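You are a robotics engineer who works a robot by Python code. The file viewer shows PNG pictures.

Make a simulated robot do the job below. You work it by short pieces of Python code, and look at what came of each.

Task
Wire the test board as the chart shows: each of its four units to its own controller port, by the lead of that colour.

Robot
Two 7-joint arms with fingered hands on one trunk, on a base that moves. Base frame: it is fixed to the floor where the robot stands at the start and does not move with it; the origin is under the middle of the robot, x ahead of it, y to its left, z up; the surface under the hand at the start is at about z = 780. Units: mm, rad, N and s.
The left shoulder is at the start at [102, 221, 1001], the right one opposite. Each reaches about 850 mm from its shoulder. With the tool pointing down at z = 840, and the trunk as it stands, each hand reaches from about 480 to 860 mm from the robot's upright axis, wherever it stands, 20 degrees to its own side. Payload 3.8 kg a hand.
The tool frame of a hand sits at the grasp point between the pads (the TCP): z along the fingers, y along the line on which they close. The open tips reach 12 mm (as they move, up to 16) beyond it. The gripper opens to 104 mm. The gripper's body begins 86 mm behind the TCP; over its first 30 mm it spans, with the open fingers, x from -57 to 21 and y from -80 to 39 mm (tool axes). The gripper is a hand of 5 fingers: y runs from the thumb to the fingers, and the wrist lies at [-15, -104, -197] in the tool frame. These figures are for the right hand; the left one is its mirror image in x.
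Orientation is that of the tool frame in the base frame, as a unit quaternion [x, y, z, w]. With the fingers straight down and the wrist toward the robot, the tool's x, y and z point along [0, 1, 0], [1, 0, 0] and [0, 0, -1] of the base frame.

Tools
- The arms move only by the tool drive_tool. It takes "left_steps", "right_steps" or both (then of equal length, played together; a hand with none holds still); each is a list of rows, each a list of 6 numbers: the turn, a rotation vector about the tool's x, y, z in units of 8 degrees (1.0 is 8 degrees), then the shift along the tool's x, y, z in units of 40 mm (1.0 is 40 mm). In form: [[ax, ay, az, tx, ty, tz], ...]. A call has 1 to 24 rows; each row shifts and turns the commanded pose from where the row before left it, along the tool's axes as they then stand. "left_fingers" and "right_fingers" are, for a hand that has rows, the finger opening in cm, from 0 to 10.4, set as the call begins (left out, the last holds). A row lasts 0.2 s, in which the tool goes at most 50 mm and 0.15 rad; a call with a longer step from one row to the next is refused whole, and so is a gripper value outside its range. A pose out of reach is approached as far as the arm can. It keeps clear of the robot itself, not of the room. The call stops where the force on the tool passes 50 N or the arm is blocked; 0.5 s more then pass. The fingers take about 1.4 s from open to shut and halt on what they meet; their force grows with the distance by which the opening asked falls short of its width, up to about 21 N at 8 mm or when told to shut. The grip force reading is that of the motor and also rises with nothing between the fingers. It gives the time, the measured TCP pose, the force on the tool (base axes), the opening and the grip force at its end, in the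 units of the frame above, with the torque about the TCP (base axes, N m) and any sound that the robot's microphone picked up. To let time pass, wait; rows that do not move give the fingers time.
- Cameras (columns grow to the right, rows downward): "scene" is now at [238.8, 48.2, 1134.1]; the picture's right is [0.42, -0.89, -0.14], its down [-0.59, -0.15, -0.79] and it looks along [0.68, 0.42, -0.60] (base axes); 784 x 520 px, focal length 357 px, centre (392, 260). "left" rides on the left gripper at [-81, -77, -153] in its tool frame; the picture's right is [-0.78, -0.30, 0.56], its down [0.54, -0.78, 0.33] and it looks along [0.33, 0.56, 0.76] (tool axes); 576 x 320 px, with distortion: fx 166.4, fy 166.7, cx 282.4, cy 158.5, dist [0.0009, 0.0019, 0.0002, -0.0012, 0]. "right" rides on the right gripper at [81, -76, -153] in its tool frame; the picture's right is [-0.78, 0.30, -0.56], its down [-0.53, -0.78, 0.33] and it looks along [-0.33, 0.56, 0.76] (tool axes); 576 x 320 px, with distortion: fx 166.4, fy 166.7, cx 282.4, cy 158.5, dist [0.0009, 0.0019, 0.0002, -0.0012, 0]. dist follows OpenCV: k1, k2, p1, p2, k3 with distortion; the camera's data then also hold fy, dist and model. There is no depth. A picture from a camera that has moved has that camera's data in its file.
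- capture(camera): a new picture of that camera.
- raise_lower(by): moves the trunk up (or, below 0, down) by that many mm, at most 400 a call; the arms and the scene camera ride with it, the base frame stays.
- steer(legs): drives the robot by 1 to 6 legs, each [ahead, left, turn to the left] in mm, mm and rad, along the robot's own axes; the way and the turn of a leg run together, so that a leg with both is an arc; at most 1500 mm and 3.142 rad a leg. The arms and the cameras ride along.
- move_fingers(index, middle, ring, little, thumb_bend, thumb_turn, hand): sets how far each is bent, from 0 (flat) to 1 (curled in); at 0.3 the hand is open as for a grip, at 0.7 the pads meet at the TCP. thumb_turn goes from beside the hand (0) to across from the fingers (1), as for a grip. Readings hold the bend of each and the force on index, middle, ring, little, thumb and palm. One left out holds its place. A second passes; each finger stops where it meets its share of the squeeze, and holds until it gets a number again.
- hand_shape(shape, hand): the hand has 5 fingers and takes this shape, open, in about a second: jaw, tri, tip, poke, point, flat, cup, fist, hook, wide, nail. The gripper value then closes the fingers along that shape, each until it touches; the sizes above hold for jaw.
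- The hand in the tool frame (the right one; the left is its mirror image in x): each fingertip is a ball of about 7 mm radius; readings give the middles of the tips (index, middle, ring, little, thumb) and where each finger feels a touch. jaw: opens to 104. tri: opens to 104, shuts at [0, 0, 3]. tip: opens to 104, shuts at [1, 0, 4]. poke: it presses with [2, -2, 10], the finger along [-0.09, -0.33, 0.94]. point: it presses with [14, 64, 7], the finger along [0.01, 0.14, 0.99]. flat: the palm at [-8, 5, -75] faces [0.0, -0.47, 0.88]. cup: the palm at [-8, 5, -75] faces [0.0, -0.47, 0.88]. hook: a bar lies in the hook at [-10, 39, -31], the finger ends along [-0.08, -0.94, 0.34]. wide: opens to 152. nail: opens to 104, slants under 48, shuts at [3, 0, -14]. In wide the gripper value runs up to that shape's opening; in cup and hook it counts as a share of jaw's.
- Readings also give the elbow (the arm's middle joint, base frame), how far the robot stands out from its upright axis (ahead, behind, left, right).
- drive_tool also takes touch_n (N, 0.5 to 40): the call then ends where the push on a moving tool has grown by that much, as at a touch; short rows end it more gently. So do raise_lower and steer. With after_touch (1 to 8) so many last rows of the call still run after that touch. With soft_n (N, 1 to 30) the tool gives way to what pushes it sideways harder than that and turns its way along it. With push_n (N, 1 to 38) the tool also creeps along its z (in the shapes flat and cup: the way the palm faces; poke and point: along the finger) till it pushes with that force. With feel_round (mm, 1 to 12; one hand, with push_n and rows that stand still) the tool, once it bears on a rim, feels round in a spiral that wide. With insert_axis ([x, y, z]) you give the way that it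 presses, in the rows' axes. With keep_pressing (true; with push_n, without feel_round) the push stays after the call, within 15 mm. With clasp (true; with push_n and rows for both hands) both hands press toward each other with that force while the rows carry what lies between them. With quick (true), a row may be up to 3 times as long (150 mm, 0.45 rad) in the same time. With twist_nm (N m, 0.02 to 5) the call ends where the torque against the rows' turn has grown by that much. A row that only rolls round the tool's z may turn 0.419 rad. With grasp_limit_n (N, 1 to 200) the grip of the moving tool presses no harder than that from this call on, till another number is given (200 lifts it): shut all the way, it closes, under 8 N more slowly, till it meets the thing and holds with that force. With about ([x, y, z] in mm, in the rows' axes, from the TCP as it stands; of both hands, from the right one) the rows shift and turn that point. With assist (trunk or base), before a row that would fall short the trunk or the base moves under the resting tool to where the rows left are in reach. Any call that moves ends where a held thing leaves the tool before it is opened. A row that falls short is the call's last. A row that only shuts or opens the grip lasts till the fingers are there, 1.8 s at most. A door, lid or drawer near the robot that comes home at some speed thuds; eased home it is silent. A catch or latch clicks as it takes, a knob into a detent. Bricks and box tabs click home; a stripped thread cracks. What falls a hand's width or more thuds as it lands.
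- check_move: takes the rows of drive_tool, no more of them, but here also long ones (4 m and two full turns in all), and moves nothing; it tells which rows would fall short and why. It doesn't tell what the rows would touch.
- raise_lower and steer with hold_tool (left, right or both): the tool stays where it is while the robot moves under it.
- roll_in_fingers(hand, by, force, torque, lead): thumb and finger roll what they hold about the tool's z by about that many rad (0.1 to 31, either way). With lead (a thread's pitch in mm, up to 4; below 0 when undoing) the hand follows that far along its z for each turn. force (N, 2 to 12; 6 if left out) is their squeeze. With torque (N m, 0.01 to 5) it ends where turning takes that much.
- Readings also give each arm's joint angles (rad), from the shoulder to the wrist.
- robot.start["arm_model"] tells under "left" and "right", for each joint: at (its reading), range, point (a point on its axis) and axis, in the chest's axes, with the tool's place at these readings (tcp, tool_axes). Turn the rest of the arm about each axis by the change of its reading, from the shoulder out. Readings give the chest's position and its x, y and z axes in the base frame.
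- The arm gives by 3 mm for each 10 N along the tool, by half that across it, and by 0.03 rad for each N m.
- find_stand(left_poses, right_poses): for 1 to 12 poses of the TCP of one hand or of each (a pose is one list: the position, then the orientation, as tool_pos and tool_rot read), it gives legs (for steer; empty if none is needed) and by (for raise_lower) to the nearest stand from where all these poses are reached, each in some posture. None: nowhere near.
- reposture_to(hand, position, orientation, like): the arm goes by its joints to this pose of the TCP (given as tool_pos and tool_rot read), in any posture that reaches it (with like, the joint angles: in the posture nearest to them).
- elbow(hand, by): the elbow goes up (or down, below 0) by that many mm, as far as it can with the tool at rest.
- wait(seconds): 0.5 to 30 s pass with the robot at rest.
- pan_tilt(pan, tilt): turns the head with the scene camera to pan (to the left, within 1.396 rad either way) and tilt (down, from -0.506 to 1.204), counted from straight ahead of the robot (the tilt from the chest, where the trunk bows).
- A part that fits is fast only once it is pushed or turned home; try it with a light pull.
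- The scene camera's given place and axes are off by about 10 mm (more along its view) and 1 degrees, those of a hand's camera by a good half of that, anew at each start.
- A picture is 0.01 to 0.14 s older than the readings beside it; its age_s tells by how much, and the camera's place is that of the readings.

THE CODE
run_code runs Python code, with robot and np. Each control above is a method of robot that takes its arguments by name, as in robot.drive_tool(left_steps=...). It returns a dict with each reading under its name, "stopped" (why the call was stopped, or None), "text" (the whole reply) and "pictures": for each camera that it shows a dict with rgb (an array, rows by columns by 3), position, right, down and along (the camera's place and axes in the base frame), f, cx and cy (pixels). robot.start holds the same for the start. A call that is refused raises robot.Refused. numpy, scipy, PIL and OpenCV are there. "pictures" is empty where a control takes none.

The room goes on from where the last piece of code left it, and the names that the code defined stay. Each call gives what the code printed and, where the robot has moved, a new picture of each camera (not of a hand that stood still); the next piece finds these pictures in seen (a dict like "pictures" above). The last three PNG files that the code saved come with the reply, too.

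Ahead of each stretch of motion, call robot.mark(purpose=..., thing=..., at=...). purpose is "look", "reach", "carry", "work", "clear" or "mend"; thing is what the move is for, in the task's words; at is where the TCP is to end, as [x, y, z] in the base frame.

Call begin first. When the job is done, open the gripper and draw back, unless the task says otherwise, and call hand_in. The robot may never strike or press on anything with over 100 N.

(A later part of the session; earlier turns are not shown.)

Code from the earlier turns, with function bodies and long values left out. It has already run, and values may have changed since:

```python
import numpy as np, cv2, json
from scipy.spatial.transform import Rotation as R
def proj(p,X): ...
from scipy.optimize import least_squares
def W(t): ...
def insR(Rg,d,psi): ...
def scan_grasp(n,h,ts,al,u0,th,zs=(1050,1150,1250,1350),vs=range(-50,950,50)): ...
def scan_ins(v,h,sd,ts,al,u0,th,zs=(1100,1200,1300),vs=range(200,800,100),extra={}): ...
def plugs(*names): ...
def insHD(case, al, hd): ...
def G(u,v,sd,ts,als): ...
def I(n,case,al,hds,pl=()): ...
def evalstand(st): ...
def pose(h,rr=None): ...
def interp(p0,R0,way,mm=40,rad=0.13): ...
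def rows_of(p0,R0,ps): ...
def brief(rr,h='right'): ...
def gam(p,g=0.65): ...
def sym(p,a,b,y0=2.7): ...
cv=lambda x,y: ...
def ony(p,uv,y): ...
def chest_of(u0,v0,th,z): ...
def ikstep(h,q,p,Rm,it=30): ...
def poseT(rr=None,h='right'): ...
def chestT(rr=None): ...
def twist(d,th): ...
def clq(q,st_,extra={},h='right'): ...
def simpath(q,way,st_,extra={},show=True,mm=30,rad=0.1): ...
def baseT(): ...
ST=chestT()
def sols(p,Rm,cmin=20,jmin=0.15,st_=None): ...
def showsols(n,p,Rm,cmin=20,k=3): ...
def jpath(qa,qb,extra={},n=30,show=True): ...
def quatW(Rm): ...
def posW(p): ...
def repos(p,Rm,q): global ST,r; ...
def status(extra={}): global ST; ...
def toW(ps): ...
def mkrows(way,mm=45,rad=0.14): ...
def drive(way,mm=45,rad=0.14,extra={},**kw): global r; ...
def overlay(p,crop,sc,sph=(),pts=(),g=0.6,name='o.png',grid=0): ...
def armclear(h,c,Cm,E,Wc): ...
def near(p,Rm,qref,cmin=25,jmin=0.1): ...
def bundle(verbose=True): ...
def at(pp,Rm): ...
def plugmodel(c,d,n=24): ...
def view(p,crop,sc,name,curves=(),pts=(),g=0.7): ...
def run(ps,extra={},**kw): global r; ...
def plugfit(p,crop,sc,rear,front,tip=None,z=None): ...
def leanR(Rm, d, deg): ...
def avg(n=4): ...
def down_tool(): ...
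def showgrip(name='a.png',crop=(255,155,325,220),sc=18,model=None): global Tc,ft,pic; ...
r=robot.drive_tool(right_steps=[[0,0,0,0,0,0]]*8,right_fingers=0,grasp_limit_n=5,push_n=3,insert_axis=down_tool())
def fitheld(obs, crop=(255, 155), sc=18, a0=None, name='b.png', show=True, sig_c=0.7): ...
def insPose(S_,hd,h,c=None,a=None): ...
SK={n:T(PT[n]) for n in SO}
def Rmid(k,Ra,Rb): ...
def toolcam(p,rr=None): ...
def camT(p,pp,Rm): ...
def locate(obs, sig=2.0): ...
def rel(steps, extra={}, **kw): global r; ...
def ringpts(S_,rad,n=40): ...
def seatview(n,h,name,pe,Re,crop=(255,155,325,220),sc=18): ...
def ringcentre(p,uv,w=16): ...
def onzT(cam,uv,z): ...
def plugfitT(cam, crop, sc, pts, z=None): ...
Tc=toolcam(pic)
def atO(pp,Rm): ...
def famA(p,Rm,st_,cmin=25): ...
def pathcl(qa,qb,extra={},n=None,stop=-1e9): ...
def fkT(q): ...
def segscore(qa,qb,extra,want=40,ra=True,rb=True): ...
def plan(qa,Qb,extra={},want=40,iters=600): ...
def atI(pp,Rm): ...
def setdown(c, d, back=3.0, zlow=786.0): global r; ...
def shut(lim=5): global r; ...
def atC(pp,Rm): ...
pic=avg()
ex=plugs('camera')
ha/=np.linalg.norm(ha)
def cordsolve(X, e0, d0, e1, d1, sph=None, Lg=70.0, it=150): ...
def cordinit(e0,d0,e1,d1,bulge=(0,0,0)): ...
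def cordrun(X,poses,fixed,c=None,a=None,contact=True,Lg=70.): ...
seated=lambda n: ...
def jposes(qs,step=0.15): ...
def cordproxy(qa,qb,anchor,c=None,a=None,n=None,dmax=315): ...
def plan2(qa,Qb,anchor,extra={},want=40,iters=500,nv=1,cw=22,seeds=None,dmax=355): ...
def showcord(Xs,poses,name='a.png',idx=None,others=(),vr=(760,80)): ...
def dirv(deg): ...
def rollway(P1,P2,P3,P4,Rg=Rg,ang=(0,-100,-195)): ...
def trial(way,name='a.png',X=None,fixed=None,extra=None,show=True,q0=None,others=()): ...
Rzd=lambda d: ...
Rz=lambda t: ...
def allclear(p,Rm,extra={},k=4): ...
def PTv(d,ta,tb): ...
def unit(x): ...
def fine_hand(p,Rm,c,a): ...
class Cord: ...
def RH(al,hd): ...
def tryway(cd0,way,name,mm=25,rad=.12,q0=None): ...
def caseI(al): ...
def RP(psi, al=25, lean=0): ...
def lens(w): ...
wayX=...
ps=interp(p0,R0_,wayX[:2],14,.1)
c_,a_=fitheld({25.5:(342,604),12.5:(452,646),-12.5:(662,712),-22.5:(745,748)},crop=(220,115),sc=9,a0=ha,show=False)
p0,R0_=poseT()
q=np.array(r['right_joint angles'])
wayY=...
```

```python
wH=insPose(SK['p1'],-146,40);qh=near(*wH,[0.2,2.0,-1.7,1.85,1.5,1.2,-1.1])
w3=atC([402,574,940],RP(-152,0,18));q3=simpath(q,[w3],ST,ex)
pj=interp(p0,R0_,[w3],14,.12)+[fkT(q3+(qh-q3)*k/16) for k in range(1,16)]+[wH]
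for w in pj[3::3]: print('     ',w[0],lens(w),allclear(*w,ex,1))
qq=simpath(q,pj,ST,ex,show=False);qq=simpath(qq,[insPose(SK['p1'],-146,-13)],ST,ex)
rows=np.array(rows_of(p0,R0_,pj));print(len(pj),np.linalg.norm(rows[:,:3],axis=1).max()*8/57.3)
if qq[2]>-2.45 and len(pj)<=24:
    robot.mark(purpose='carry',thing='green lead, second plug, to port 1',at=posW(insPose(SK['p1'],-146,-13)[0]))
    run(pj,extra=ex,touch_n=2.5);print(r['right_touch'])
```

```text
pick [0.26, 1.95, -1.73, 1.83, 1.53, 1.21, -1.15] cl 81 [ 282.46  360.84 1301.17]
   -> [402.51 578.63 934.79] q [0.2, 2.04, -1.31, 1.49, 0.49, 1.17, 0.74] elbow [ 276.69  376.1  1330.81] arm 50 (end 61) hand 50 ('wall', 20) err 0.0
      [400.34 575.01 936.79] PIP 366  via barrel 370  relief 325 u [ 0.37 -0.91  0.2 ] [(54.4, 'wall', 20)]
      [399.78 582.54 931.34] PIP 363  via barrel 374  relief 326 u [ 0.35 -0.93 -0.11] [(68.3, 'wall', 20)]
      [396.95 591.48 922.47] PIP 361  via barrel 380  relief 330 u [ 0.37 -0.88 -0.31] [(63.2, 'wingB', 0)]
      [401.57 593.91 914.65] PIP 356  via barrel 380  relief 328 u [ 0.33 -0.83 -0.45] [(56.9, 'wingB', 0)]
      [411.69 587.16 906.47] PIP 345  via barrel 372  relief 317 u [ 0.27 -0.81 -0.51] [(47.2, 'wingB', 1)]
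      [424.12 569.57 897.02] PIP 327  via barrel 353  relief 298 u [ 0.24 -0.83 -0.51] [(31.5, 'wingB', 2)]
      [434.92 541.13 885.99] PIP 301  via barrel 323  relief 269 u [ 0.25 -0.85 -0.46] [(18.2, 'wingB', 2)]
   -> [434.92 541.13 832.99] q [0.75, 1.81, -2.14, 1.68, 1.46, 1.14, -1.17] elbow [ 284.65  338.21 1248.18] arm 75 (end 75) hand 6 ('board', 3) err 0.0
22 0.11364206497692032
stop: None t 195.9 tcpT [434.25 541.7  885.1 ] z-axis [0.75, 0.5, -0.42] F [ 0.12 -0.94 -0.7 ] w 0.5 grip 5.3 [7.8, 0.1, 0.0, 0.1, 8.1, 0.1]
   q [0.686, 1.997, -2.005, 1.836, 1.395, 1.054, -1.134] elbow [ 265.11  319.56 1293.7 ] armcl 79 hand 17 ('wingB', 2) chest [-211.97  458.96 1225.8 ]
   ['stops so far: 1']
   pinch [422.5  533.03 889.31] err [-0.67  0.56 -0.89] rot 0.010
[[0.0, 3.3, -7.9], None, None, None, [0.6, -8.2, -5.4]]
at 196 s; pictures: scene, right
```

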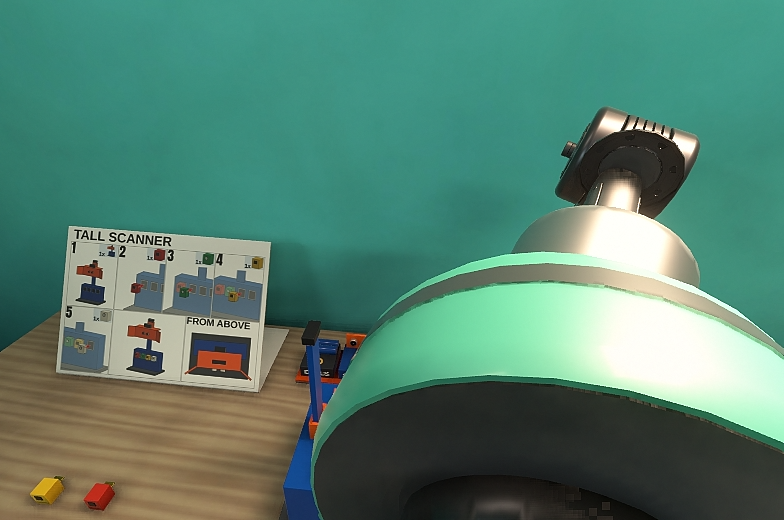

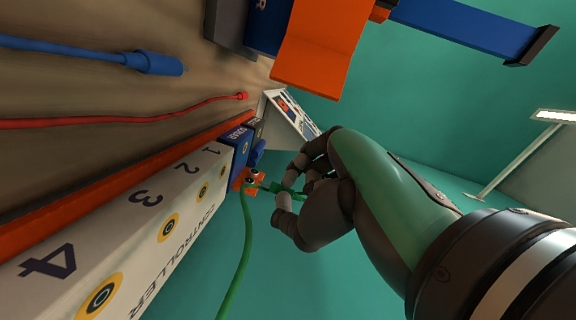

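```python
showgrip('a.png',(230,150,320,225),sc=14)
p0,R0_=poseT();cam=camT(pic,p0,R0_)
print({n:proj(cam,SK[n]).round(1).tolist() for n in('p1','p2','p3','p4','sonar')})
view(cam,(70,140,270,320),6,'b.png',pts=[SK[n] for n in('p1','p2','p3','p4','sonar')],g=0.6)
```

```text
tips [  3.2   7.2 -11.6] [  2.  -12.3 -13.2] dist 19.6 {'right_touch': [[0.0, 3.3, -7.9], None, None, None, [0.6, -8.2, -5.4]]}
{'p1': [222.1, 171.5], 'p2': [201.2, 193.5], 'p3': [166.3, 230.0], 'p4': [95.2, 304.0], 'sonar': [244.3, 148.0]}
at 196 s; pictures: a.png, b.png
```

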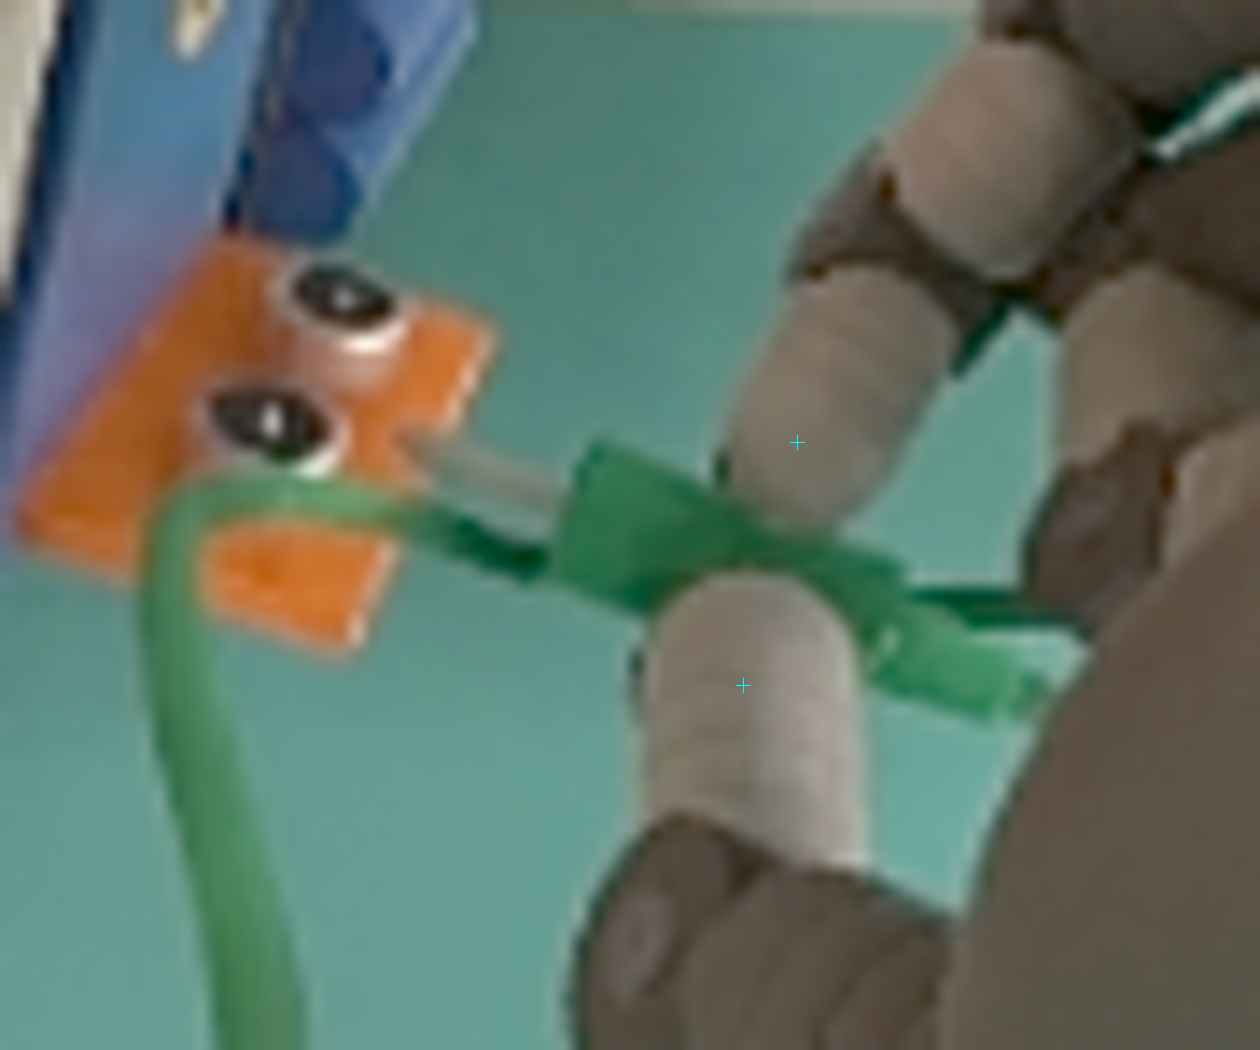

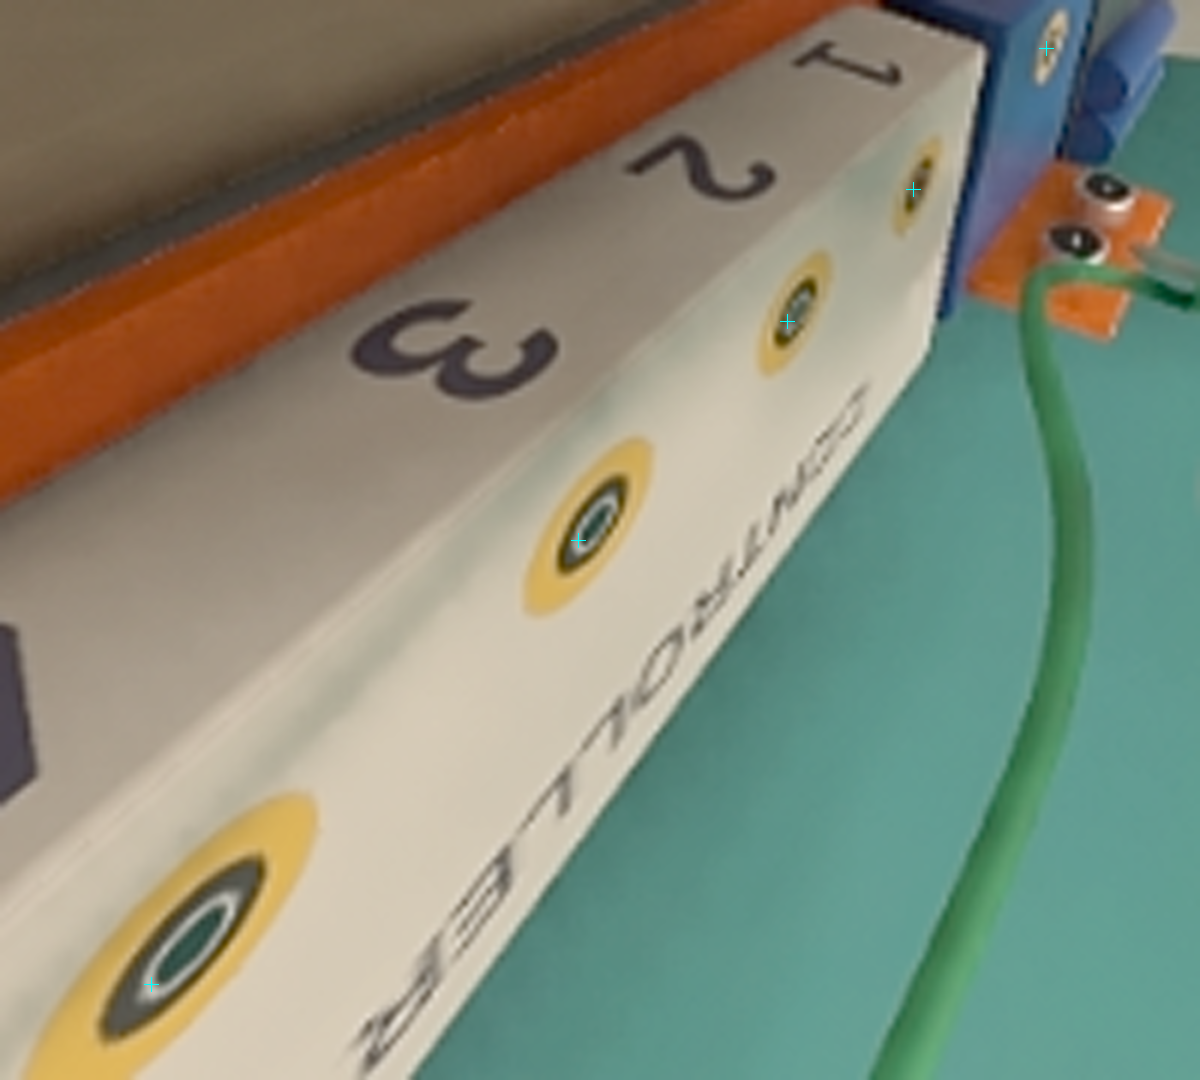

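```python
c_,a_=fitheld({25.5:(398,436),12.5:(570,503),-12.5:(882,622),-22.5:(1003,682)},crop=(230,150),sc=14,a0=ha,show=False)
view(Tc,(250,160,320,225),18,'a.png',plugmodel(c_,a_),g=0.5)
ob={n:np.array([70,140])+np.array(x)/6 for n,x in dict(p1=(917,187),p2=(796,314),p3=(593,526),p4=(192,944),sonar=(1051,47)).items()}
pe,Re=locate(ob,sig=3)
print('tip',pe+Re@(c_+26*a_)-SK['p1'],'axis',Re@a_,'cam',camT(pic,pe,Re)['position'])
```

```text
centre [ 2.89 -1.99 -6.22] axis [0.917, 0.004, 0.399] alpha 23.5 tip [25.81 -1.89  3.76] +- [1.06 1.3  2.85] contact [ 0.3  -2.45 -6.65] cost 3.6
shift [-0.9  -2.5   0.11 -2.48  0.08 -0.86] res [ 0.19 -0.19 -0.08  0.08  0.16 -0.08 -0.05  0.05 -0.31  0.13]
tip [-3.06 -1.27 39.05] axis [-0.05  0.03 -1.  ] cam [327.81 388.53 873.19]
at 196 s; pictures: a.png
```

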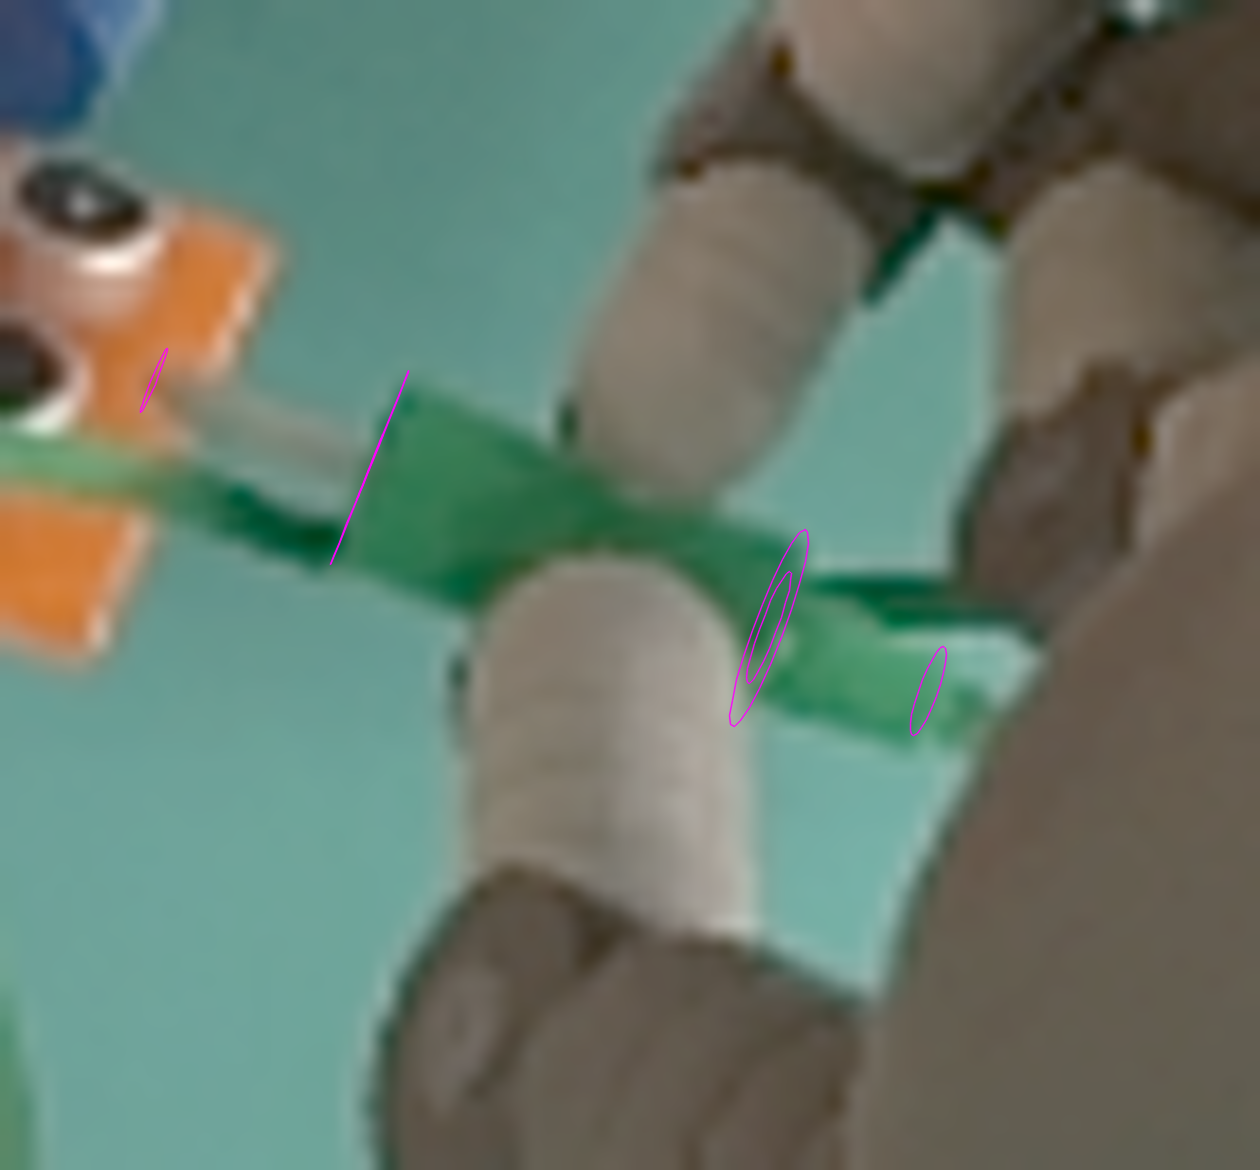

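```python
hc,ha=c_,unit(np.array([np.cos(np.radians(25)),-0.01,np.sin(np.radians(25))]))
rel([(1.3,.5,-9),(1.3,.4,-9),(0,0,-7),(0,0,-4),(0,0,-3)],extra=ex,touch_n=2.5)
showgrip('a.png',(230,150,320,225),sc=14)
p0,R0_=poseT();cam=camT(pic,p0,R0_)
print({n:proj(cam,SK[n]).round(1).tolist() for n in('p1','p2','p3','p4','sonar')})
view(cam,(150,150,290,320),7,'b.png',pts=[SK[n] for n in('p1','p2','p3','p4','sonar')],g=0.6)
```

```text
stop: None t 197.7 tcpT [437.99 542.6  853.2 ] z-axis [0.75, 0.5, -0.42] F [ 0.72  0.57 -0.7 ] w 0.5 grip 5.5 [7.8, 0.1, 0.1, 0.0, 8.2, 0.0]
   q [0.698, 1.876, -2.065, 1.735, 1.442, 1.11, -1.154] elbow [ 277.24  334.83 1265.3 ] armcl 84 hand 19 ('wingB', 2) chest [-210.54  458.98 1225.6 ]
   ['stops so far: 1']
   moved [  3.74   0.9  -31.9 ] tip z 827.1 touch [[-0.1, 2.9, -7.3], None, None, None, [0.3, -8.2, -5.7]]
tips [  3.2   7.2 -11.6] [  2.  -12.3 -13.2] dist 19.6 {'right_touch': [[-0.1, 2.9, -7.3], None, None, None, [0.3, -8.2, -5.7]]}
{'p1': [251.9, 178.8], 'p2': [238.2, 203.0], 'p3': [215.4, 243.3], 'p4': [168.6, 325.8], 'sonar': [266.2, 153.2]}
at 198 s; pictures: scene, right, a.png, b.png
```

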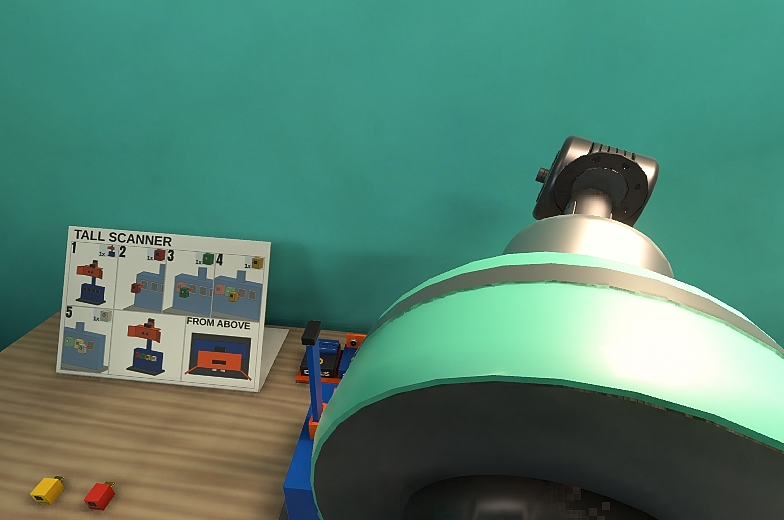

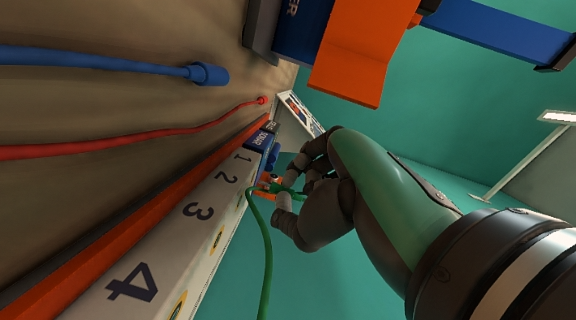

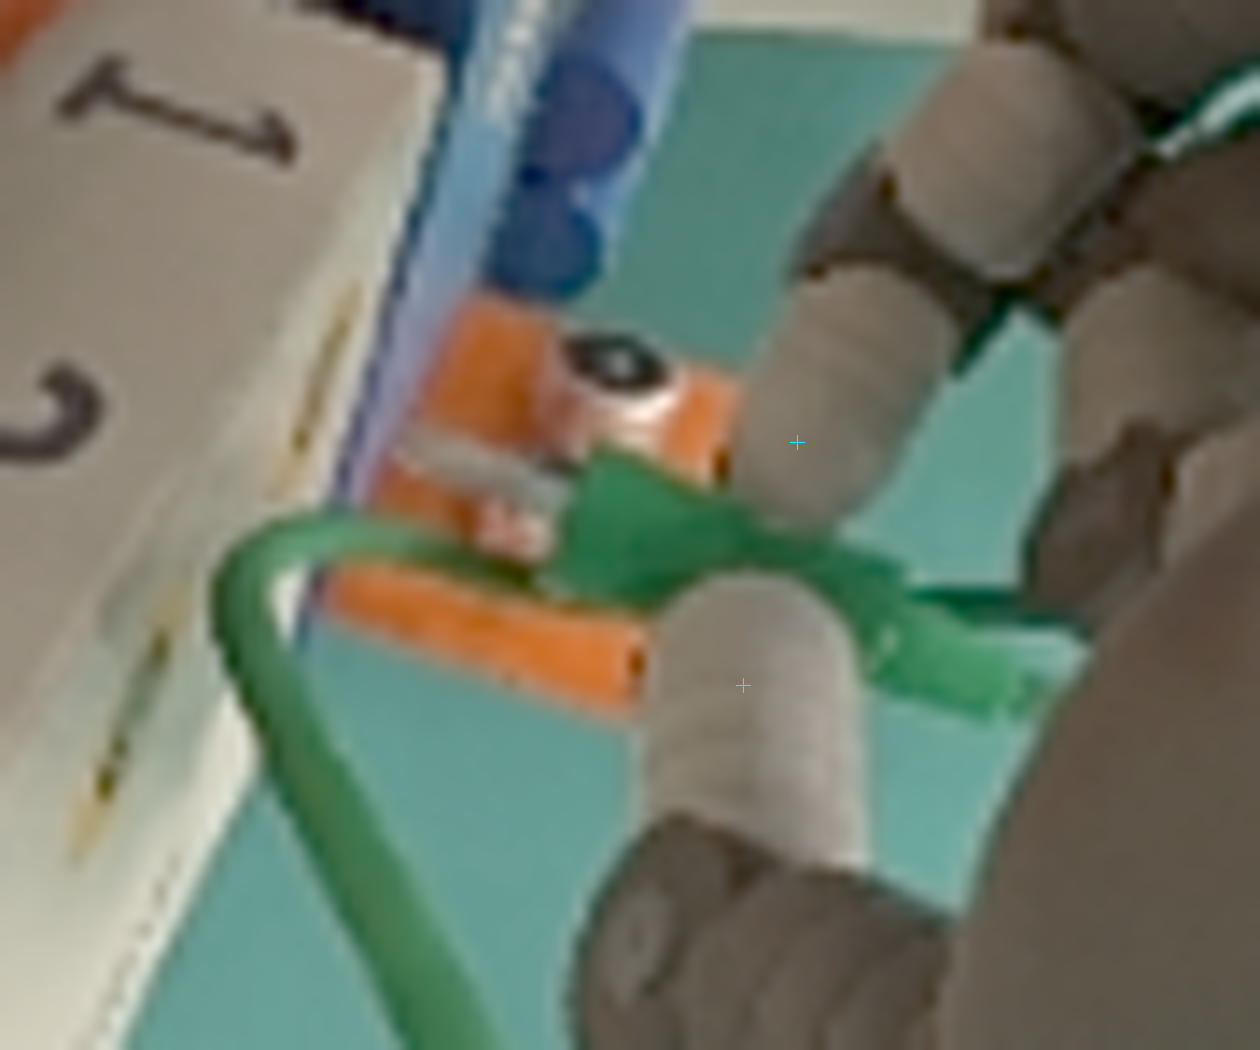

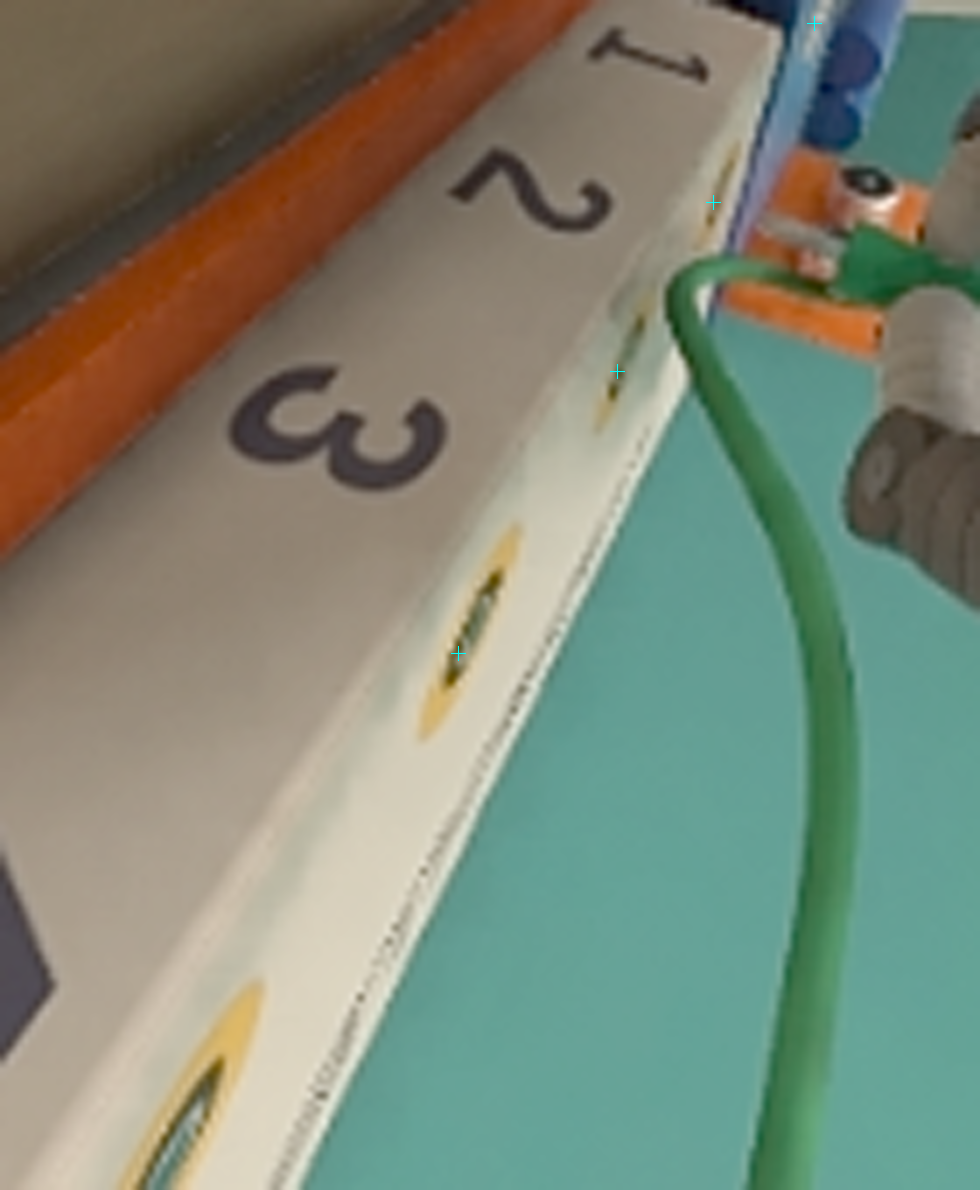

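```python
A=lambda x,cr=(230,150),sc=14:np.array(cr)+np.array(x)/sc
ob=dict(p1=A((316,389)),p2=A((129,722)),p3=A((473,628),(150,150),7),p4=A((180,1135),(150,150),7),sonar=A((517,48)))
pe,Re=locate(ob,sig=3)
def tipfrom(uv,c,al):
    # point on the line of sight through uv whose distance from c fits the plug
    a=unit(np.array([np.cos(np.radians(al)),0,np.sin(np.radians(al))]));t=c+25.5*a
    o=least_squares(lambda X:np.r_[(proj(Tc,X)-uv)/0.2,(X-t)/2],t);return o.x
for al in (22,25,28):
    t=tipfrom(A((398,438)),hc,al);print(al,t,pe+Re@t-SK['p1'])
```

```text
shift [-2.84 -5.19  0.29 -5.07  0.12 -3.69] res [-0.13  0.55  0.05 -0.16  0.21 -0.69 -0.01  0.31 -0.35  0.02]
22 [26.92 -2.34  3.63] [-1.51 -3.79  7.37]
25 [26.55 -1.87  4.7 ] [-0.81 -2.79  7.27]
28 [26.18 -1.4   5.76] [-0.12 -1.79  7.18]
at 198 s; pictures: none, as the robot has not moved
```

```python
def locate_ends(obs,pose,sig=3.,Rr=None):
    # obs: list of (socket, pixel of one end of the ring's ellipse)
    p0,R0_=pose;th=np.linspace(0,2*np.pi,361)[:,None]
    def ends(cam,n,rad):
        P=proj(cam,SK[n]+rad*np.c_[np.cos(th),np.sin(th),0*th]).T;m=P.mean(0);ax=np.linalg.svd(P-m,full_matrices=False)[2][0];s=(P-m)@ax
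        out=[]
        for sg in(1,-1):
            w=np.exp((sg*s-(sg*s).max())*30);out.append((P*w[:,None]).sum(0)/w.sum())
        return out
    def f(x):
        cam=camT(pic,p0+x[:3],R.from_rotvec(x[3:6]/1000).as_matrix()@R0_);res=[]
        for n,uv in obs: res+=list(min([e-uv for e in ends(cam,n,x[6])],key=np.linalg.norm)/0.4)
        return np.r_[res,x[:3]/sig,x[3:6]/4,(x[6]-(Rr or 9))/(0.05 if Rr else 2)]
    o=least_squares(f,np.r_[np.zeros(6),9.],diff_step=None,x_scale=1);print('shift',o.x,'res',(o.fun[:-7]*.4).round(1))
    return p0+o.x[:3],R.from_rotvec(o.x[3:6]/1000).as_matrix()@R0_
B_=lambda x:A(x,(70,140),6);C_=lambda x:A(x,(150,150),7)
poseA=(np.array([434.25,541.7,885.1]),R0_)
peA,ReA=locate_ends([('p3',B_((646,438))),('p3',B_((529,616))),('p2',B_((828,251))),('p2',B_((762,376))),('p1',B_((938,135))),('p1',B_((897,239))),('p4',B_((310,793))),('sonar',B_((1064,8))),('sonar',B_((1037,86)))],poseA)
pe,Re=locate_ends([('p3',C_((518,521))),('p3',C_((422,743))),('p4',C_((260,979))),('p2',A((181,590))),('p2',A((74,864))),('p1',A((358,280))),('p1',A((272,502)))],poseT())
t=tipfrom(A((398,438)),hc,25);print(peA+ReA@t-SK['p1']+[2.6,.9,-32],pe+Re@t-SK['p1'])
```

```text
shift [-0.32 -1.91 -0.21 -4.13 -0.19  2.7   9.32] res [ 0.  -0.1 -0.2  0.1 -0.4 -0.1  0.   0.2  0.1 -0.   0.1 -0.6  0.3  0.1 -0.2  0.4  0.1 -0.2]
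shift [-1.06 -3.19 -0.01 -1.87  0.14  1.11  8.97] res [-0.2  0.7 -0.  -0.5  0.2  0.1  0.3 -1.1 -0.3  0.3 -0.2 -0.1  0.1  0.4]
[0.61 0.48 6.67] [ 0.99 -0.74  6.96]
at 198 s; pictures: none, as the robot has not moved
```

```python
robot.mark(purpose='work',thing='green plug into port 1',at=posW(insPose(SK['p1'],-146,-13)[0]))
rel([(-.8,.4,-2),(0,0,-2)]+[(0,0,-1)]*10,extra=ex,touch_n=2.5)
showgrip('a.png',(230,150,320,225),sc=14)
```

```text
stop: stopped in row 7 (right hand): the force on the tool changed by as much as was asked; the commanded pose now lies on the row's line, as far along as the tool got t 199.6 tcpT [436.18 540.61 846.  ] z-axis [0.75, 0.5, -0.42] F [ 0.91 -0.58 -0.6 ] w 0.5 grip 8.0 [9.2, 0.0, 0.0, 0.1, 9.7, 0.0]
   q [0.698, 1.854, -2.075, 1.723, 1.456, 1.119, -1.162] elbow [ 281.15  337.13 1259.3 ] armcl 82 hand 18 ('wingB', 2) chest [-210.74  459.02 1225.6 ]
   ['stops so far: 1', "stopped in row 7 (right hand): the force on the tool changed by as much as was asked; the commanded pose now lies on the row's line, as far along as the tool got"]
   moved [-1.81 -1.99 -7.2 ] tip z 819.9 touch [[2.1, 2.7, -7.9], None, None, None, [-0.6, -7.3, -6.2]]
tips [  5.3   6.7 -12.7] [  2.  -12.3 -13.2] dist 19.3 {'right_touch': [[2.1, 2.7, -7.9], None, None, None, [-0.6, -7.3, -6.2]]}
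at 200 s; pictures: scene, right, a.png
```

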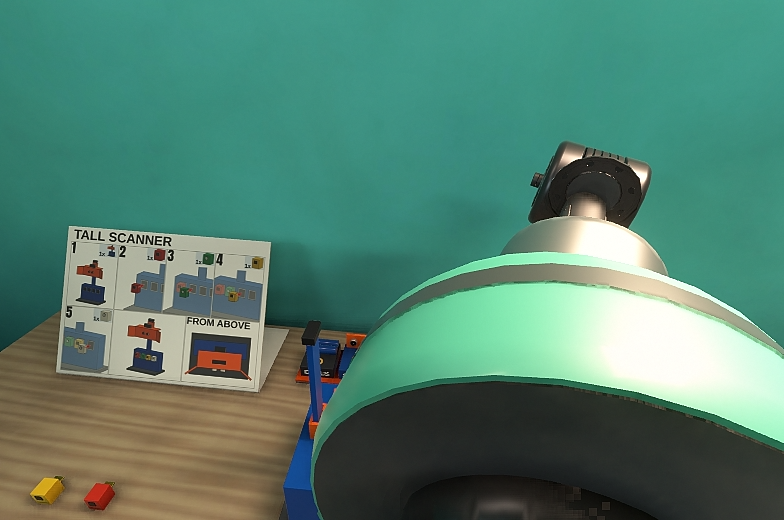

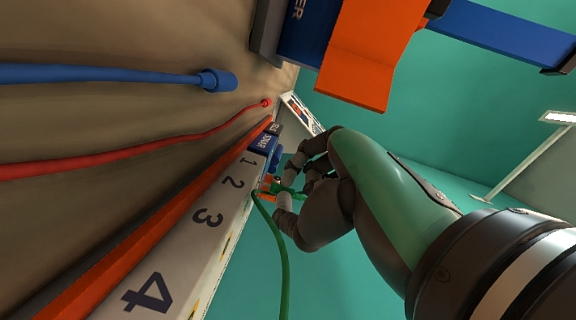

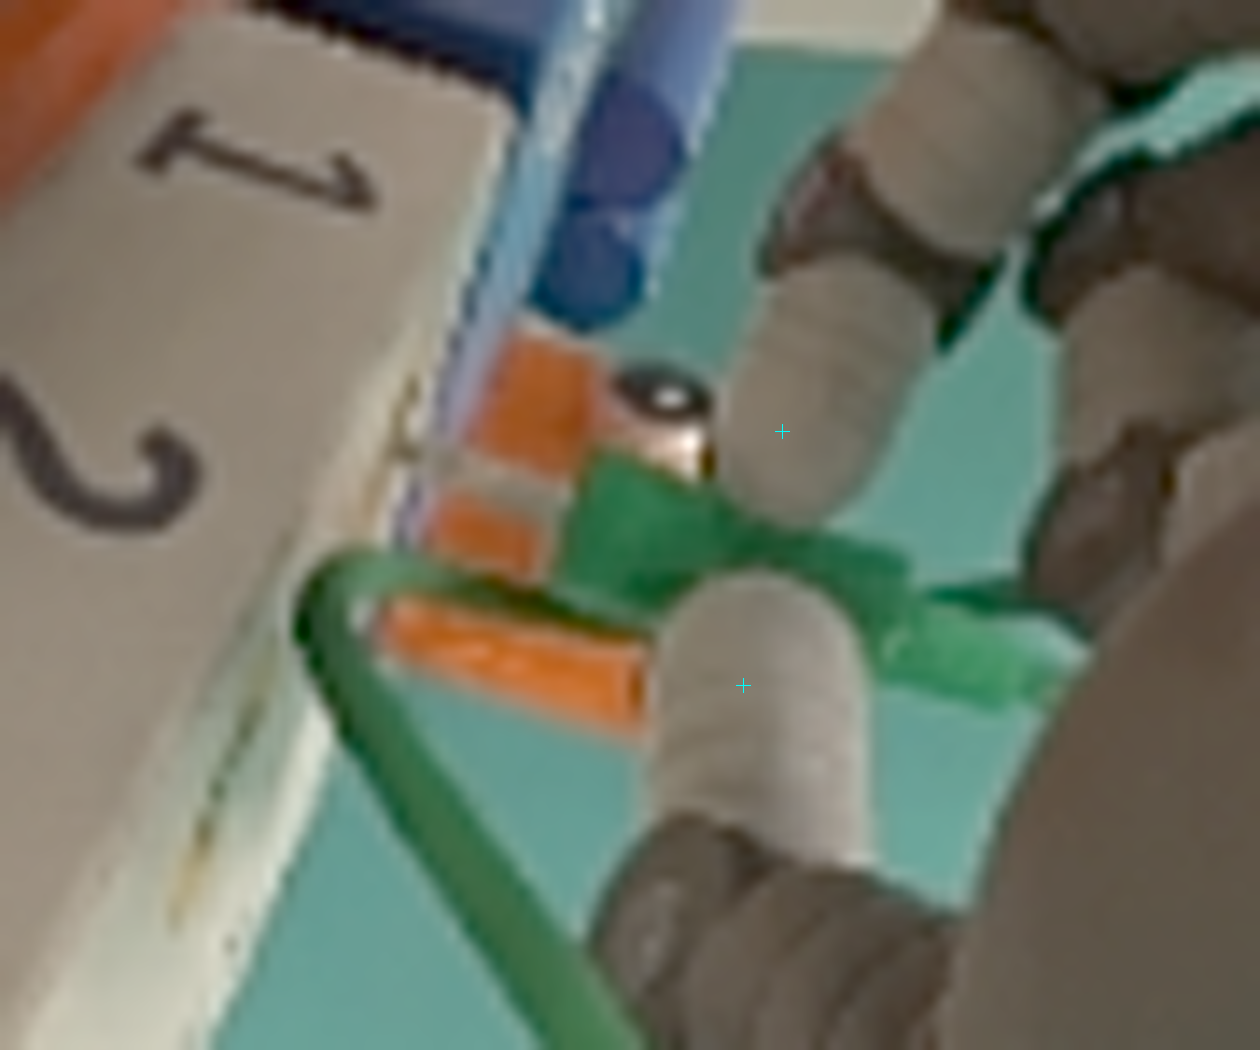

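```python
rel([(0,0,-1),(0,0,-1),(0,0,-.5),(0,0,0),(0,0,0),(0,0,0),(0,0,0)],extra=ex)
print({k:v for k,v in r.items() if 'force' in k or 'torque' in k})
showgrip('a.png',(245,160,315,210),sc=18)
```

```text
stop: None t 201.0 tcpT [436.87 542.61 845.  ] z-axis [0.75, 0.5, -0.42] F [-0.02 -0.1  -0.4 ] w 0.4 grip 5.6 [8.6, 0.0, 0.0, 0.0, 9.2, 0.0]
   q [0.698, 1.845, -2.079, 1.716, 1.459, 1.124, -1.164] elbow [ 279.59  335.39 1259.3 ] armcl 82 hand 17 ('board', 3) chest [-210.56  458.89 1225.6 ]
   ['stops so far: 1']
   moved [ 0.69  2.   -1.  ] tip z 818.9 touch [[0.7, 3.1, -8.0], None, None, None, [0.1, -7.8, -5.7]]
{'left_ft_force': [0.2, -0.2, -1.7], 'left_mean force': [0.03, -0.04, 0.09], 'left_torque': [0.02, 0.02, 0.02], 'left_finger_force': 0.1, 'left_finger forces': [0.0, 0.1, 0.0, 0.0, 0.0, 0.0], 'right_ft_force': [0.0, -0.1, -0.4], 'right_mean force': [0.04, -0.48, 0.18], 'right_torque': [-0.05, 0.0, -0.01], 'right_finger_force': 5.6, 'right_finger forces': [8.6, 0.0, 0.0, 0.0, 9.2, 0.0]}
tips [  3.9   6.8 -11.8] [  2.  -12.3 -13.2] dist 19.2 {'right_touch': [[0.7, 3.1, -8.0], None, None, None, [0.1, -7.8, -5.7]]}
at 201 s; pictures: scene, a.png
```

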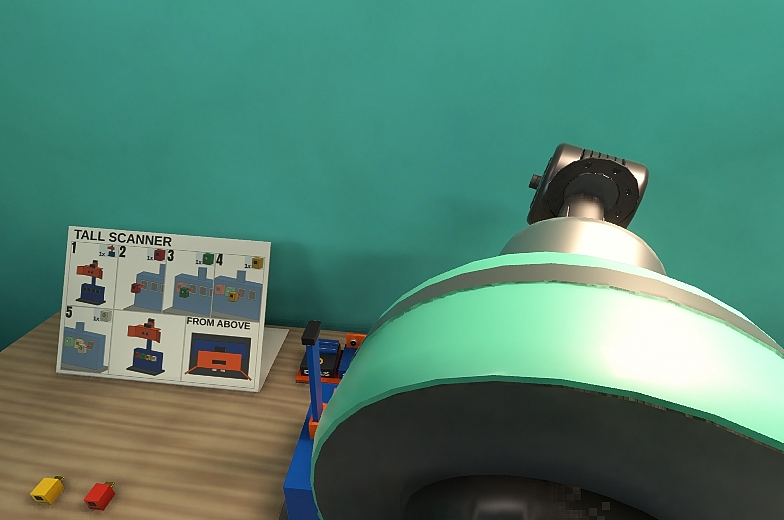

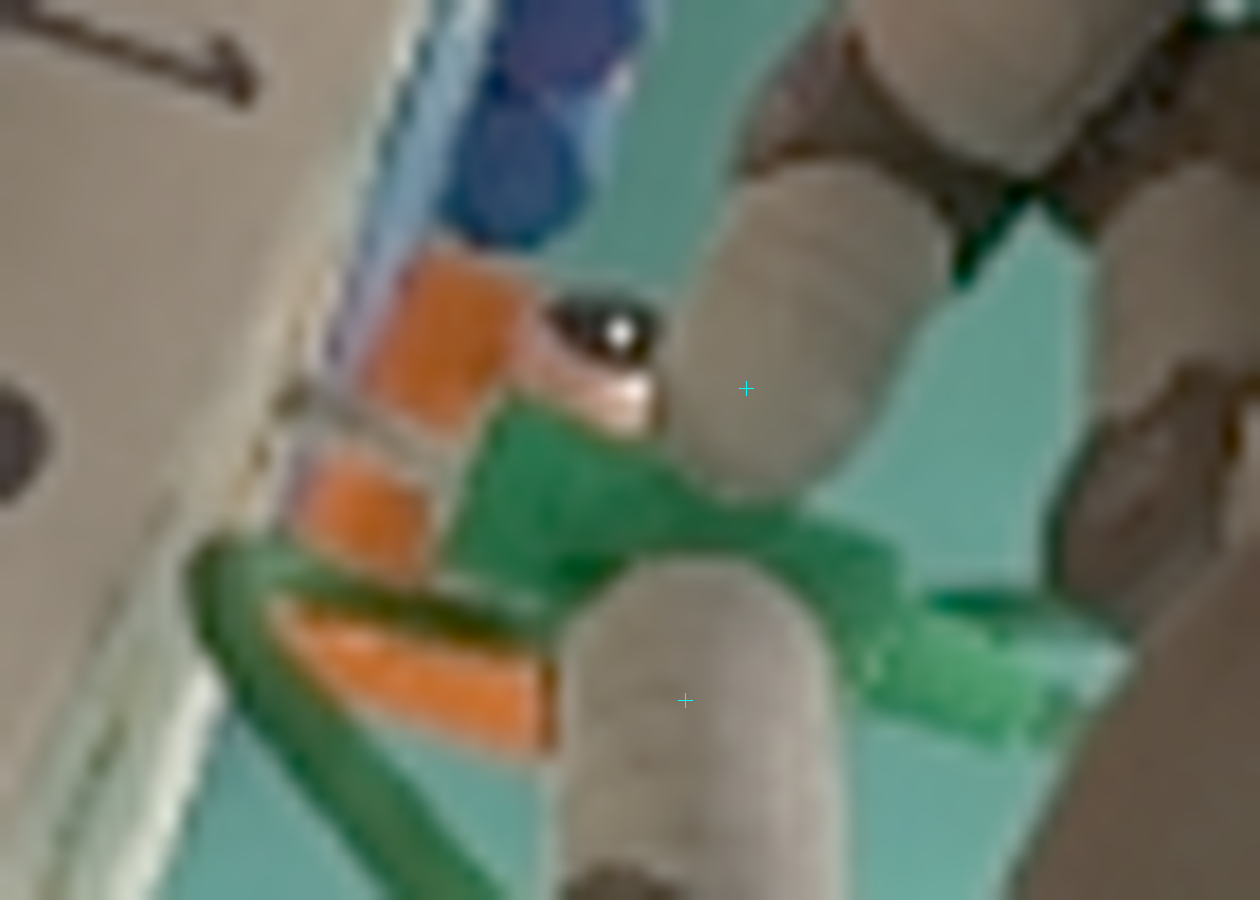

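```python
rel([(0,0,-1)]*8,extra=ex,touch_n=4)
print(r['right_torque'])
showgrip('a.png',(245,160,315,210),sc=18)
```

```text
stop: stopped in row 6 (right hand): the force on the tool changed by as much as was asked; the commanded pose now lies on the row's line, as far along as the tool got t 202.7 tcpT [435.75 543.14 842.6 ] z-axis [0.75, 0.5, -0.42] F [-0.83  0.98  2.4 ] w 0.4 grip 12.1 [13.3, 0.0, 0.0, 0.0, 11.5, 0.1]
   q [0.698, 1.838, -2.082, 1.712, 1.463, 1.129, -1.166] elbow [ 284.99  340.15 1256.8 ] armcl 80 hand 16 ('wingB', 2) chest [-212.97  458.03 1226.1 ]
   ['stops so far: 1', "stopped in row 6 (right hand): the force on the tool changed by as much as was asked; the commanded pose now lies on the row's line, as far along as the tool got"]
   moved [-1.12  0.52 -2.4 ] tip z 816.5 touch [[5.0, 3.1, -8.0], None, None, None, [0.3, -7.6, -6.2]]
[0.0, 0.02, 0.0]
tips [  8.3   5.2 -12.5] [  3.2 -11.5 -12.9] dist 17.5 {'right_touch': [[5.0, 3.1, -8.0], None, None, None, [0.3, -7.6, -6.2]]}
at 203 s; pictures: scene, a.png
```

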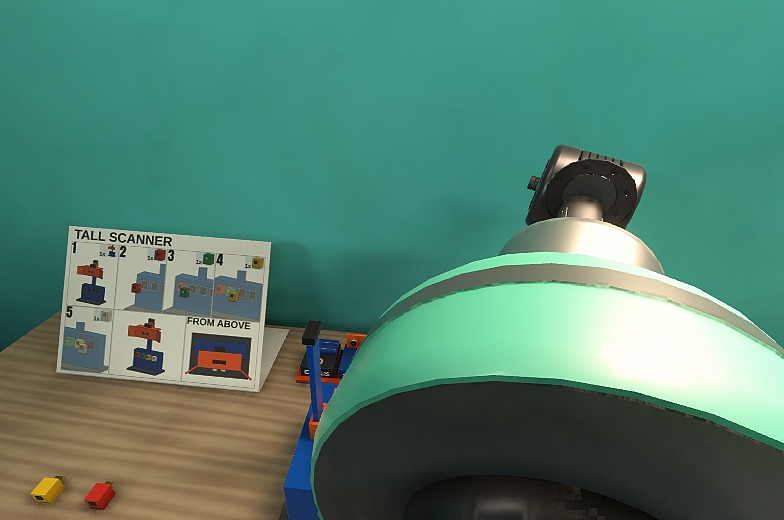

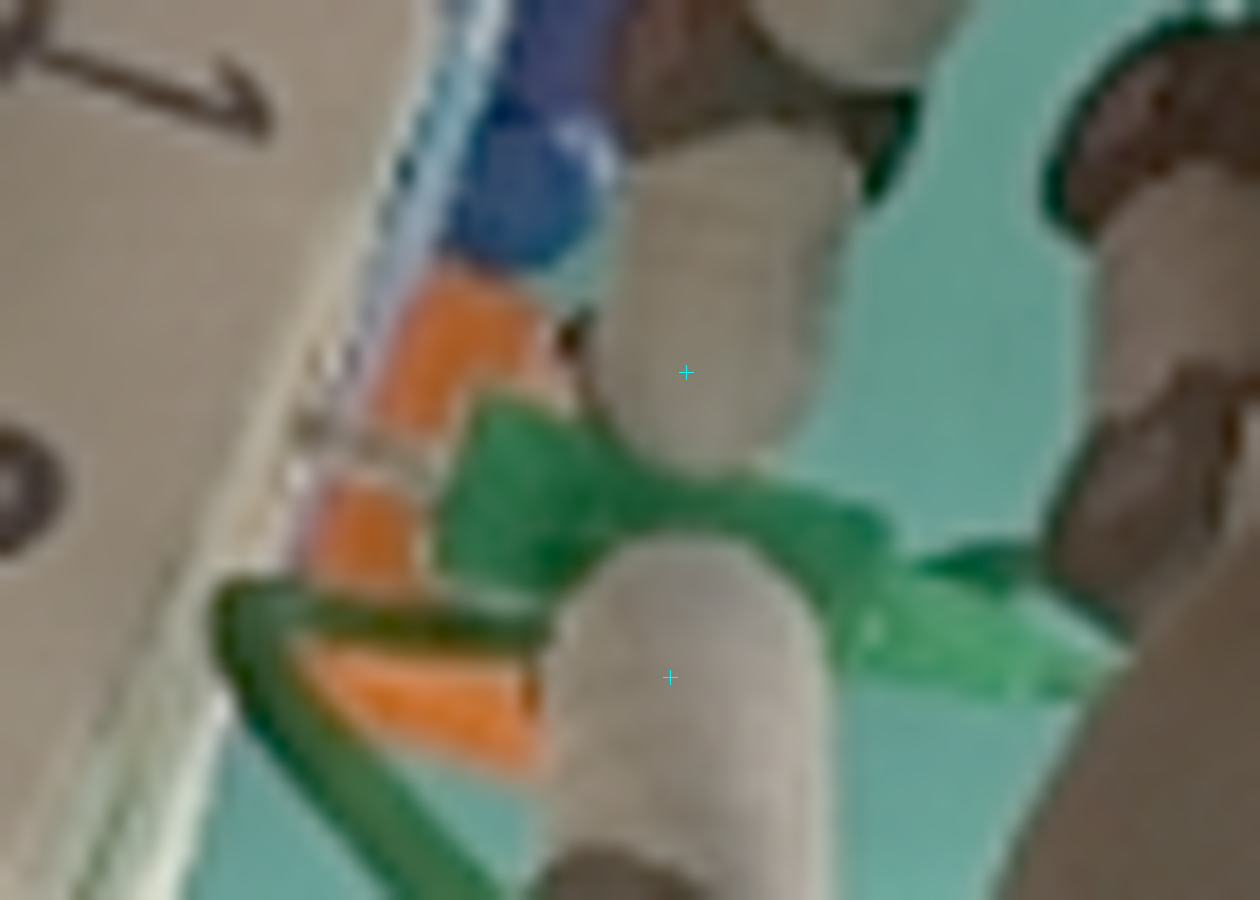

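```python
rel([(0,0,-1)]*8,extra=ex,touch_n=5.5)
print(r['right_torque'])
showgrip('a.png',(245,160,315,210),sc=18)
```

```text
stop: None t 204.8 tcpT [435.19 541.31 834.9 ] z-axis [0.75, 0.5, -0.42] F [-1.65 -2.23  1.  ] w 0.0 grip 12.8 [0.0, 0.0, 0.0, 0.0, 0.0, 0.0]
   q [0.696, 1.808, -2.098, 1.688, 1.478, 1.147, -1.173] elbow [ 283.26  341.2  1249.6 ] armcl 78 hand 9 ('board', 3) chest [-212.59  456.83 1226.6 ]
   ['stops so far: 1']
   moved [-0.56 -1.83 -7.7 ] tip z 808.9 touch None
[0.0, -0.03, 0.03]
tips [  5.7   1.9 -14.9] [  2.6  -6.7 -15.9] dist 9.2 {}
at 206 s; pictures: scene, right, a.png
```

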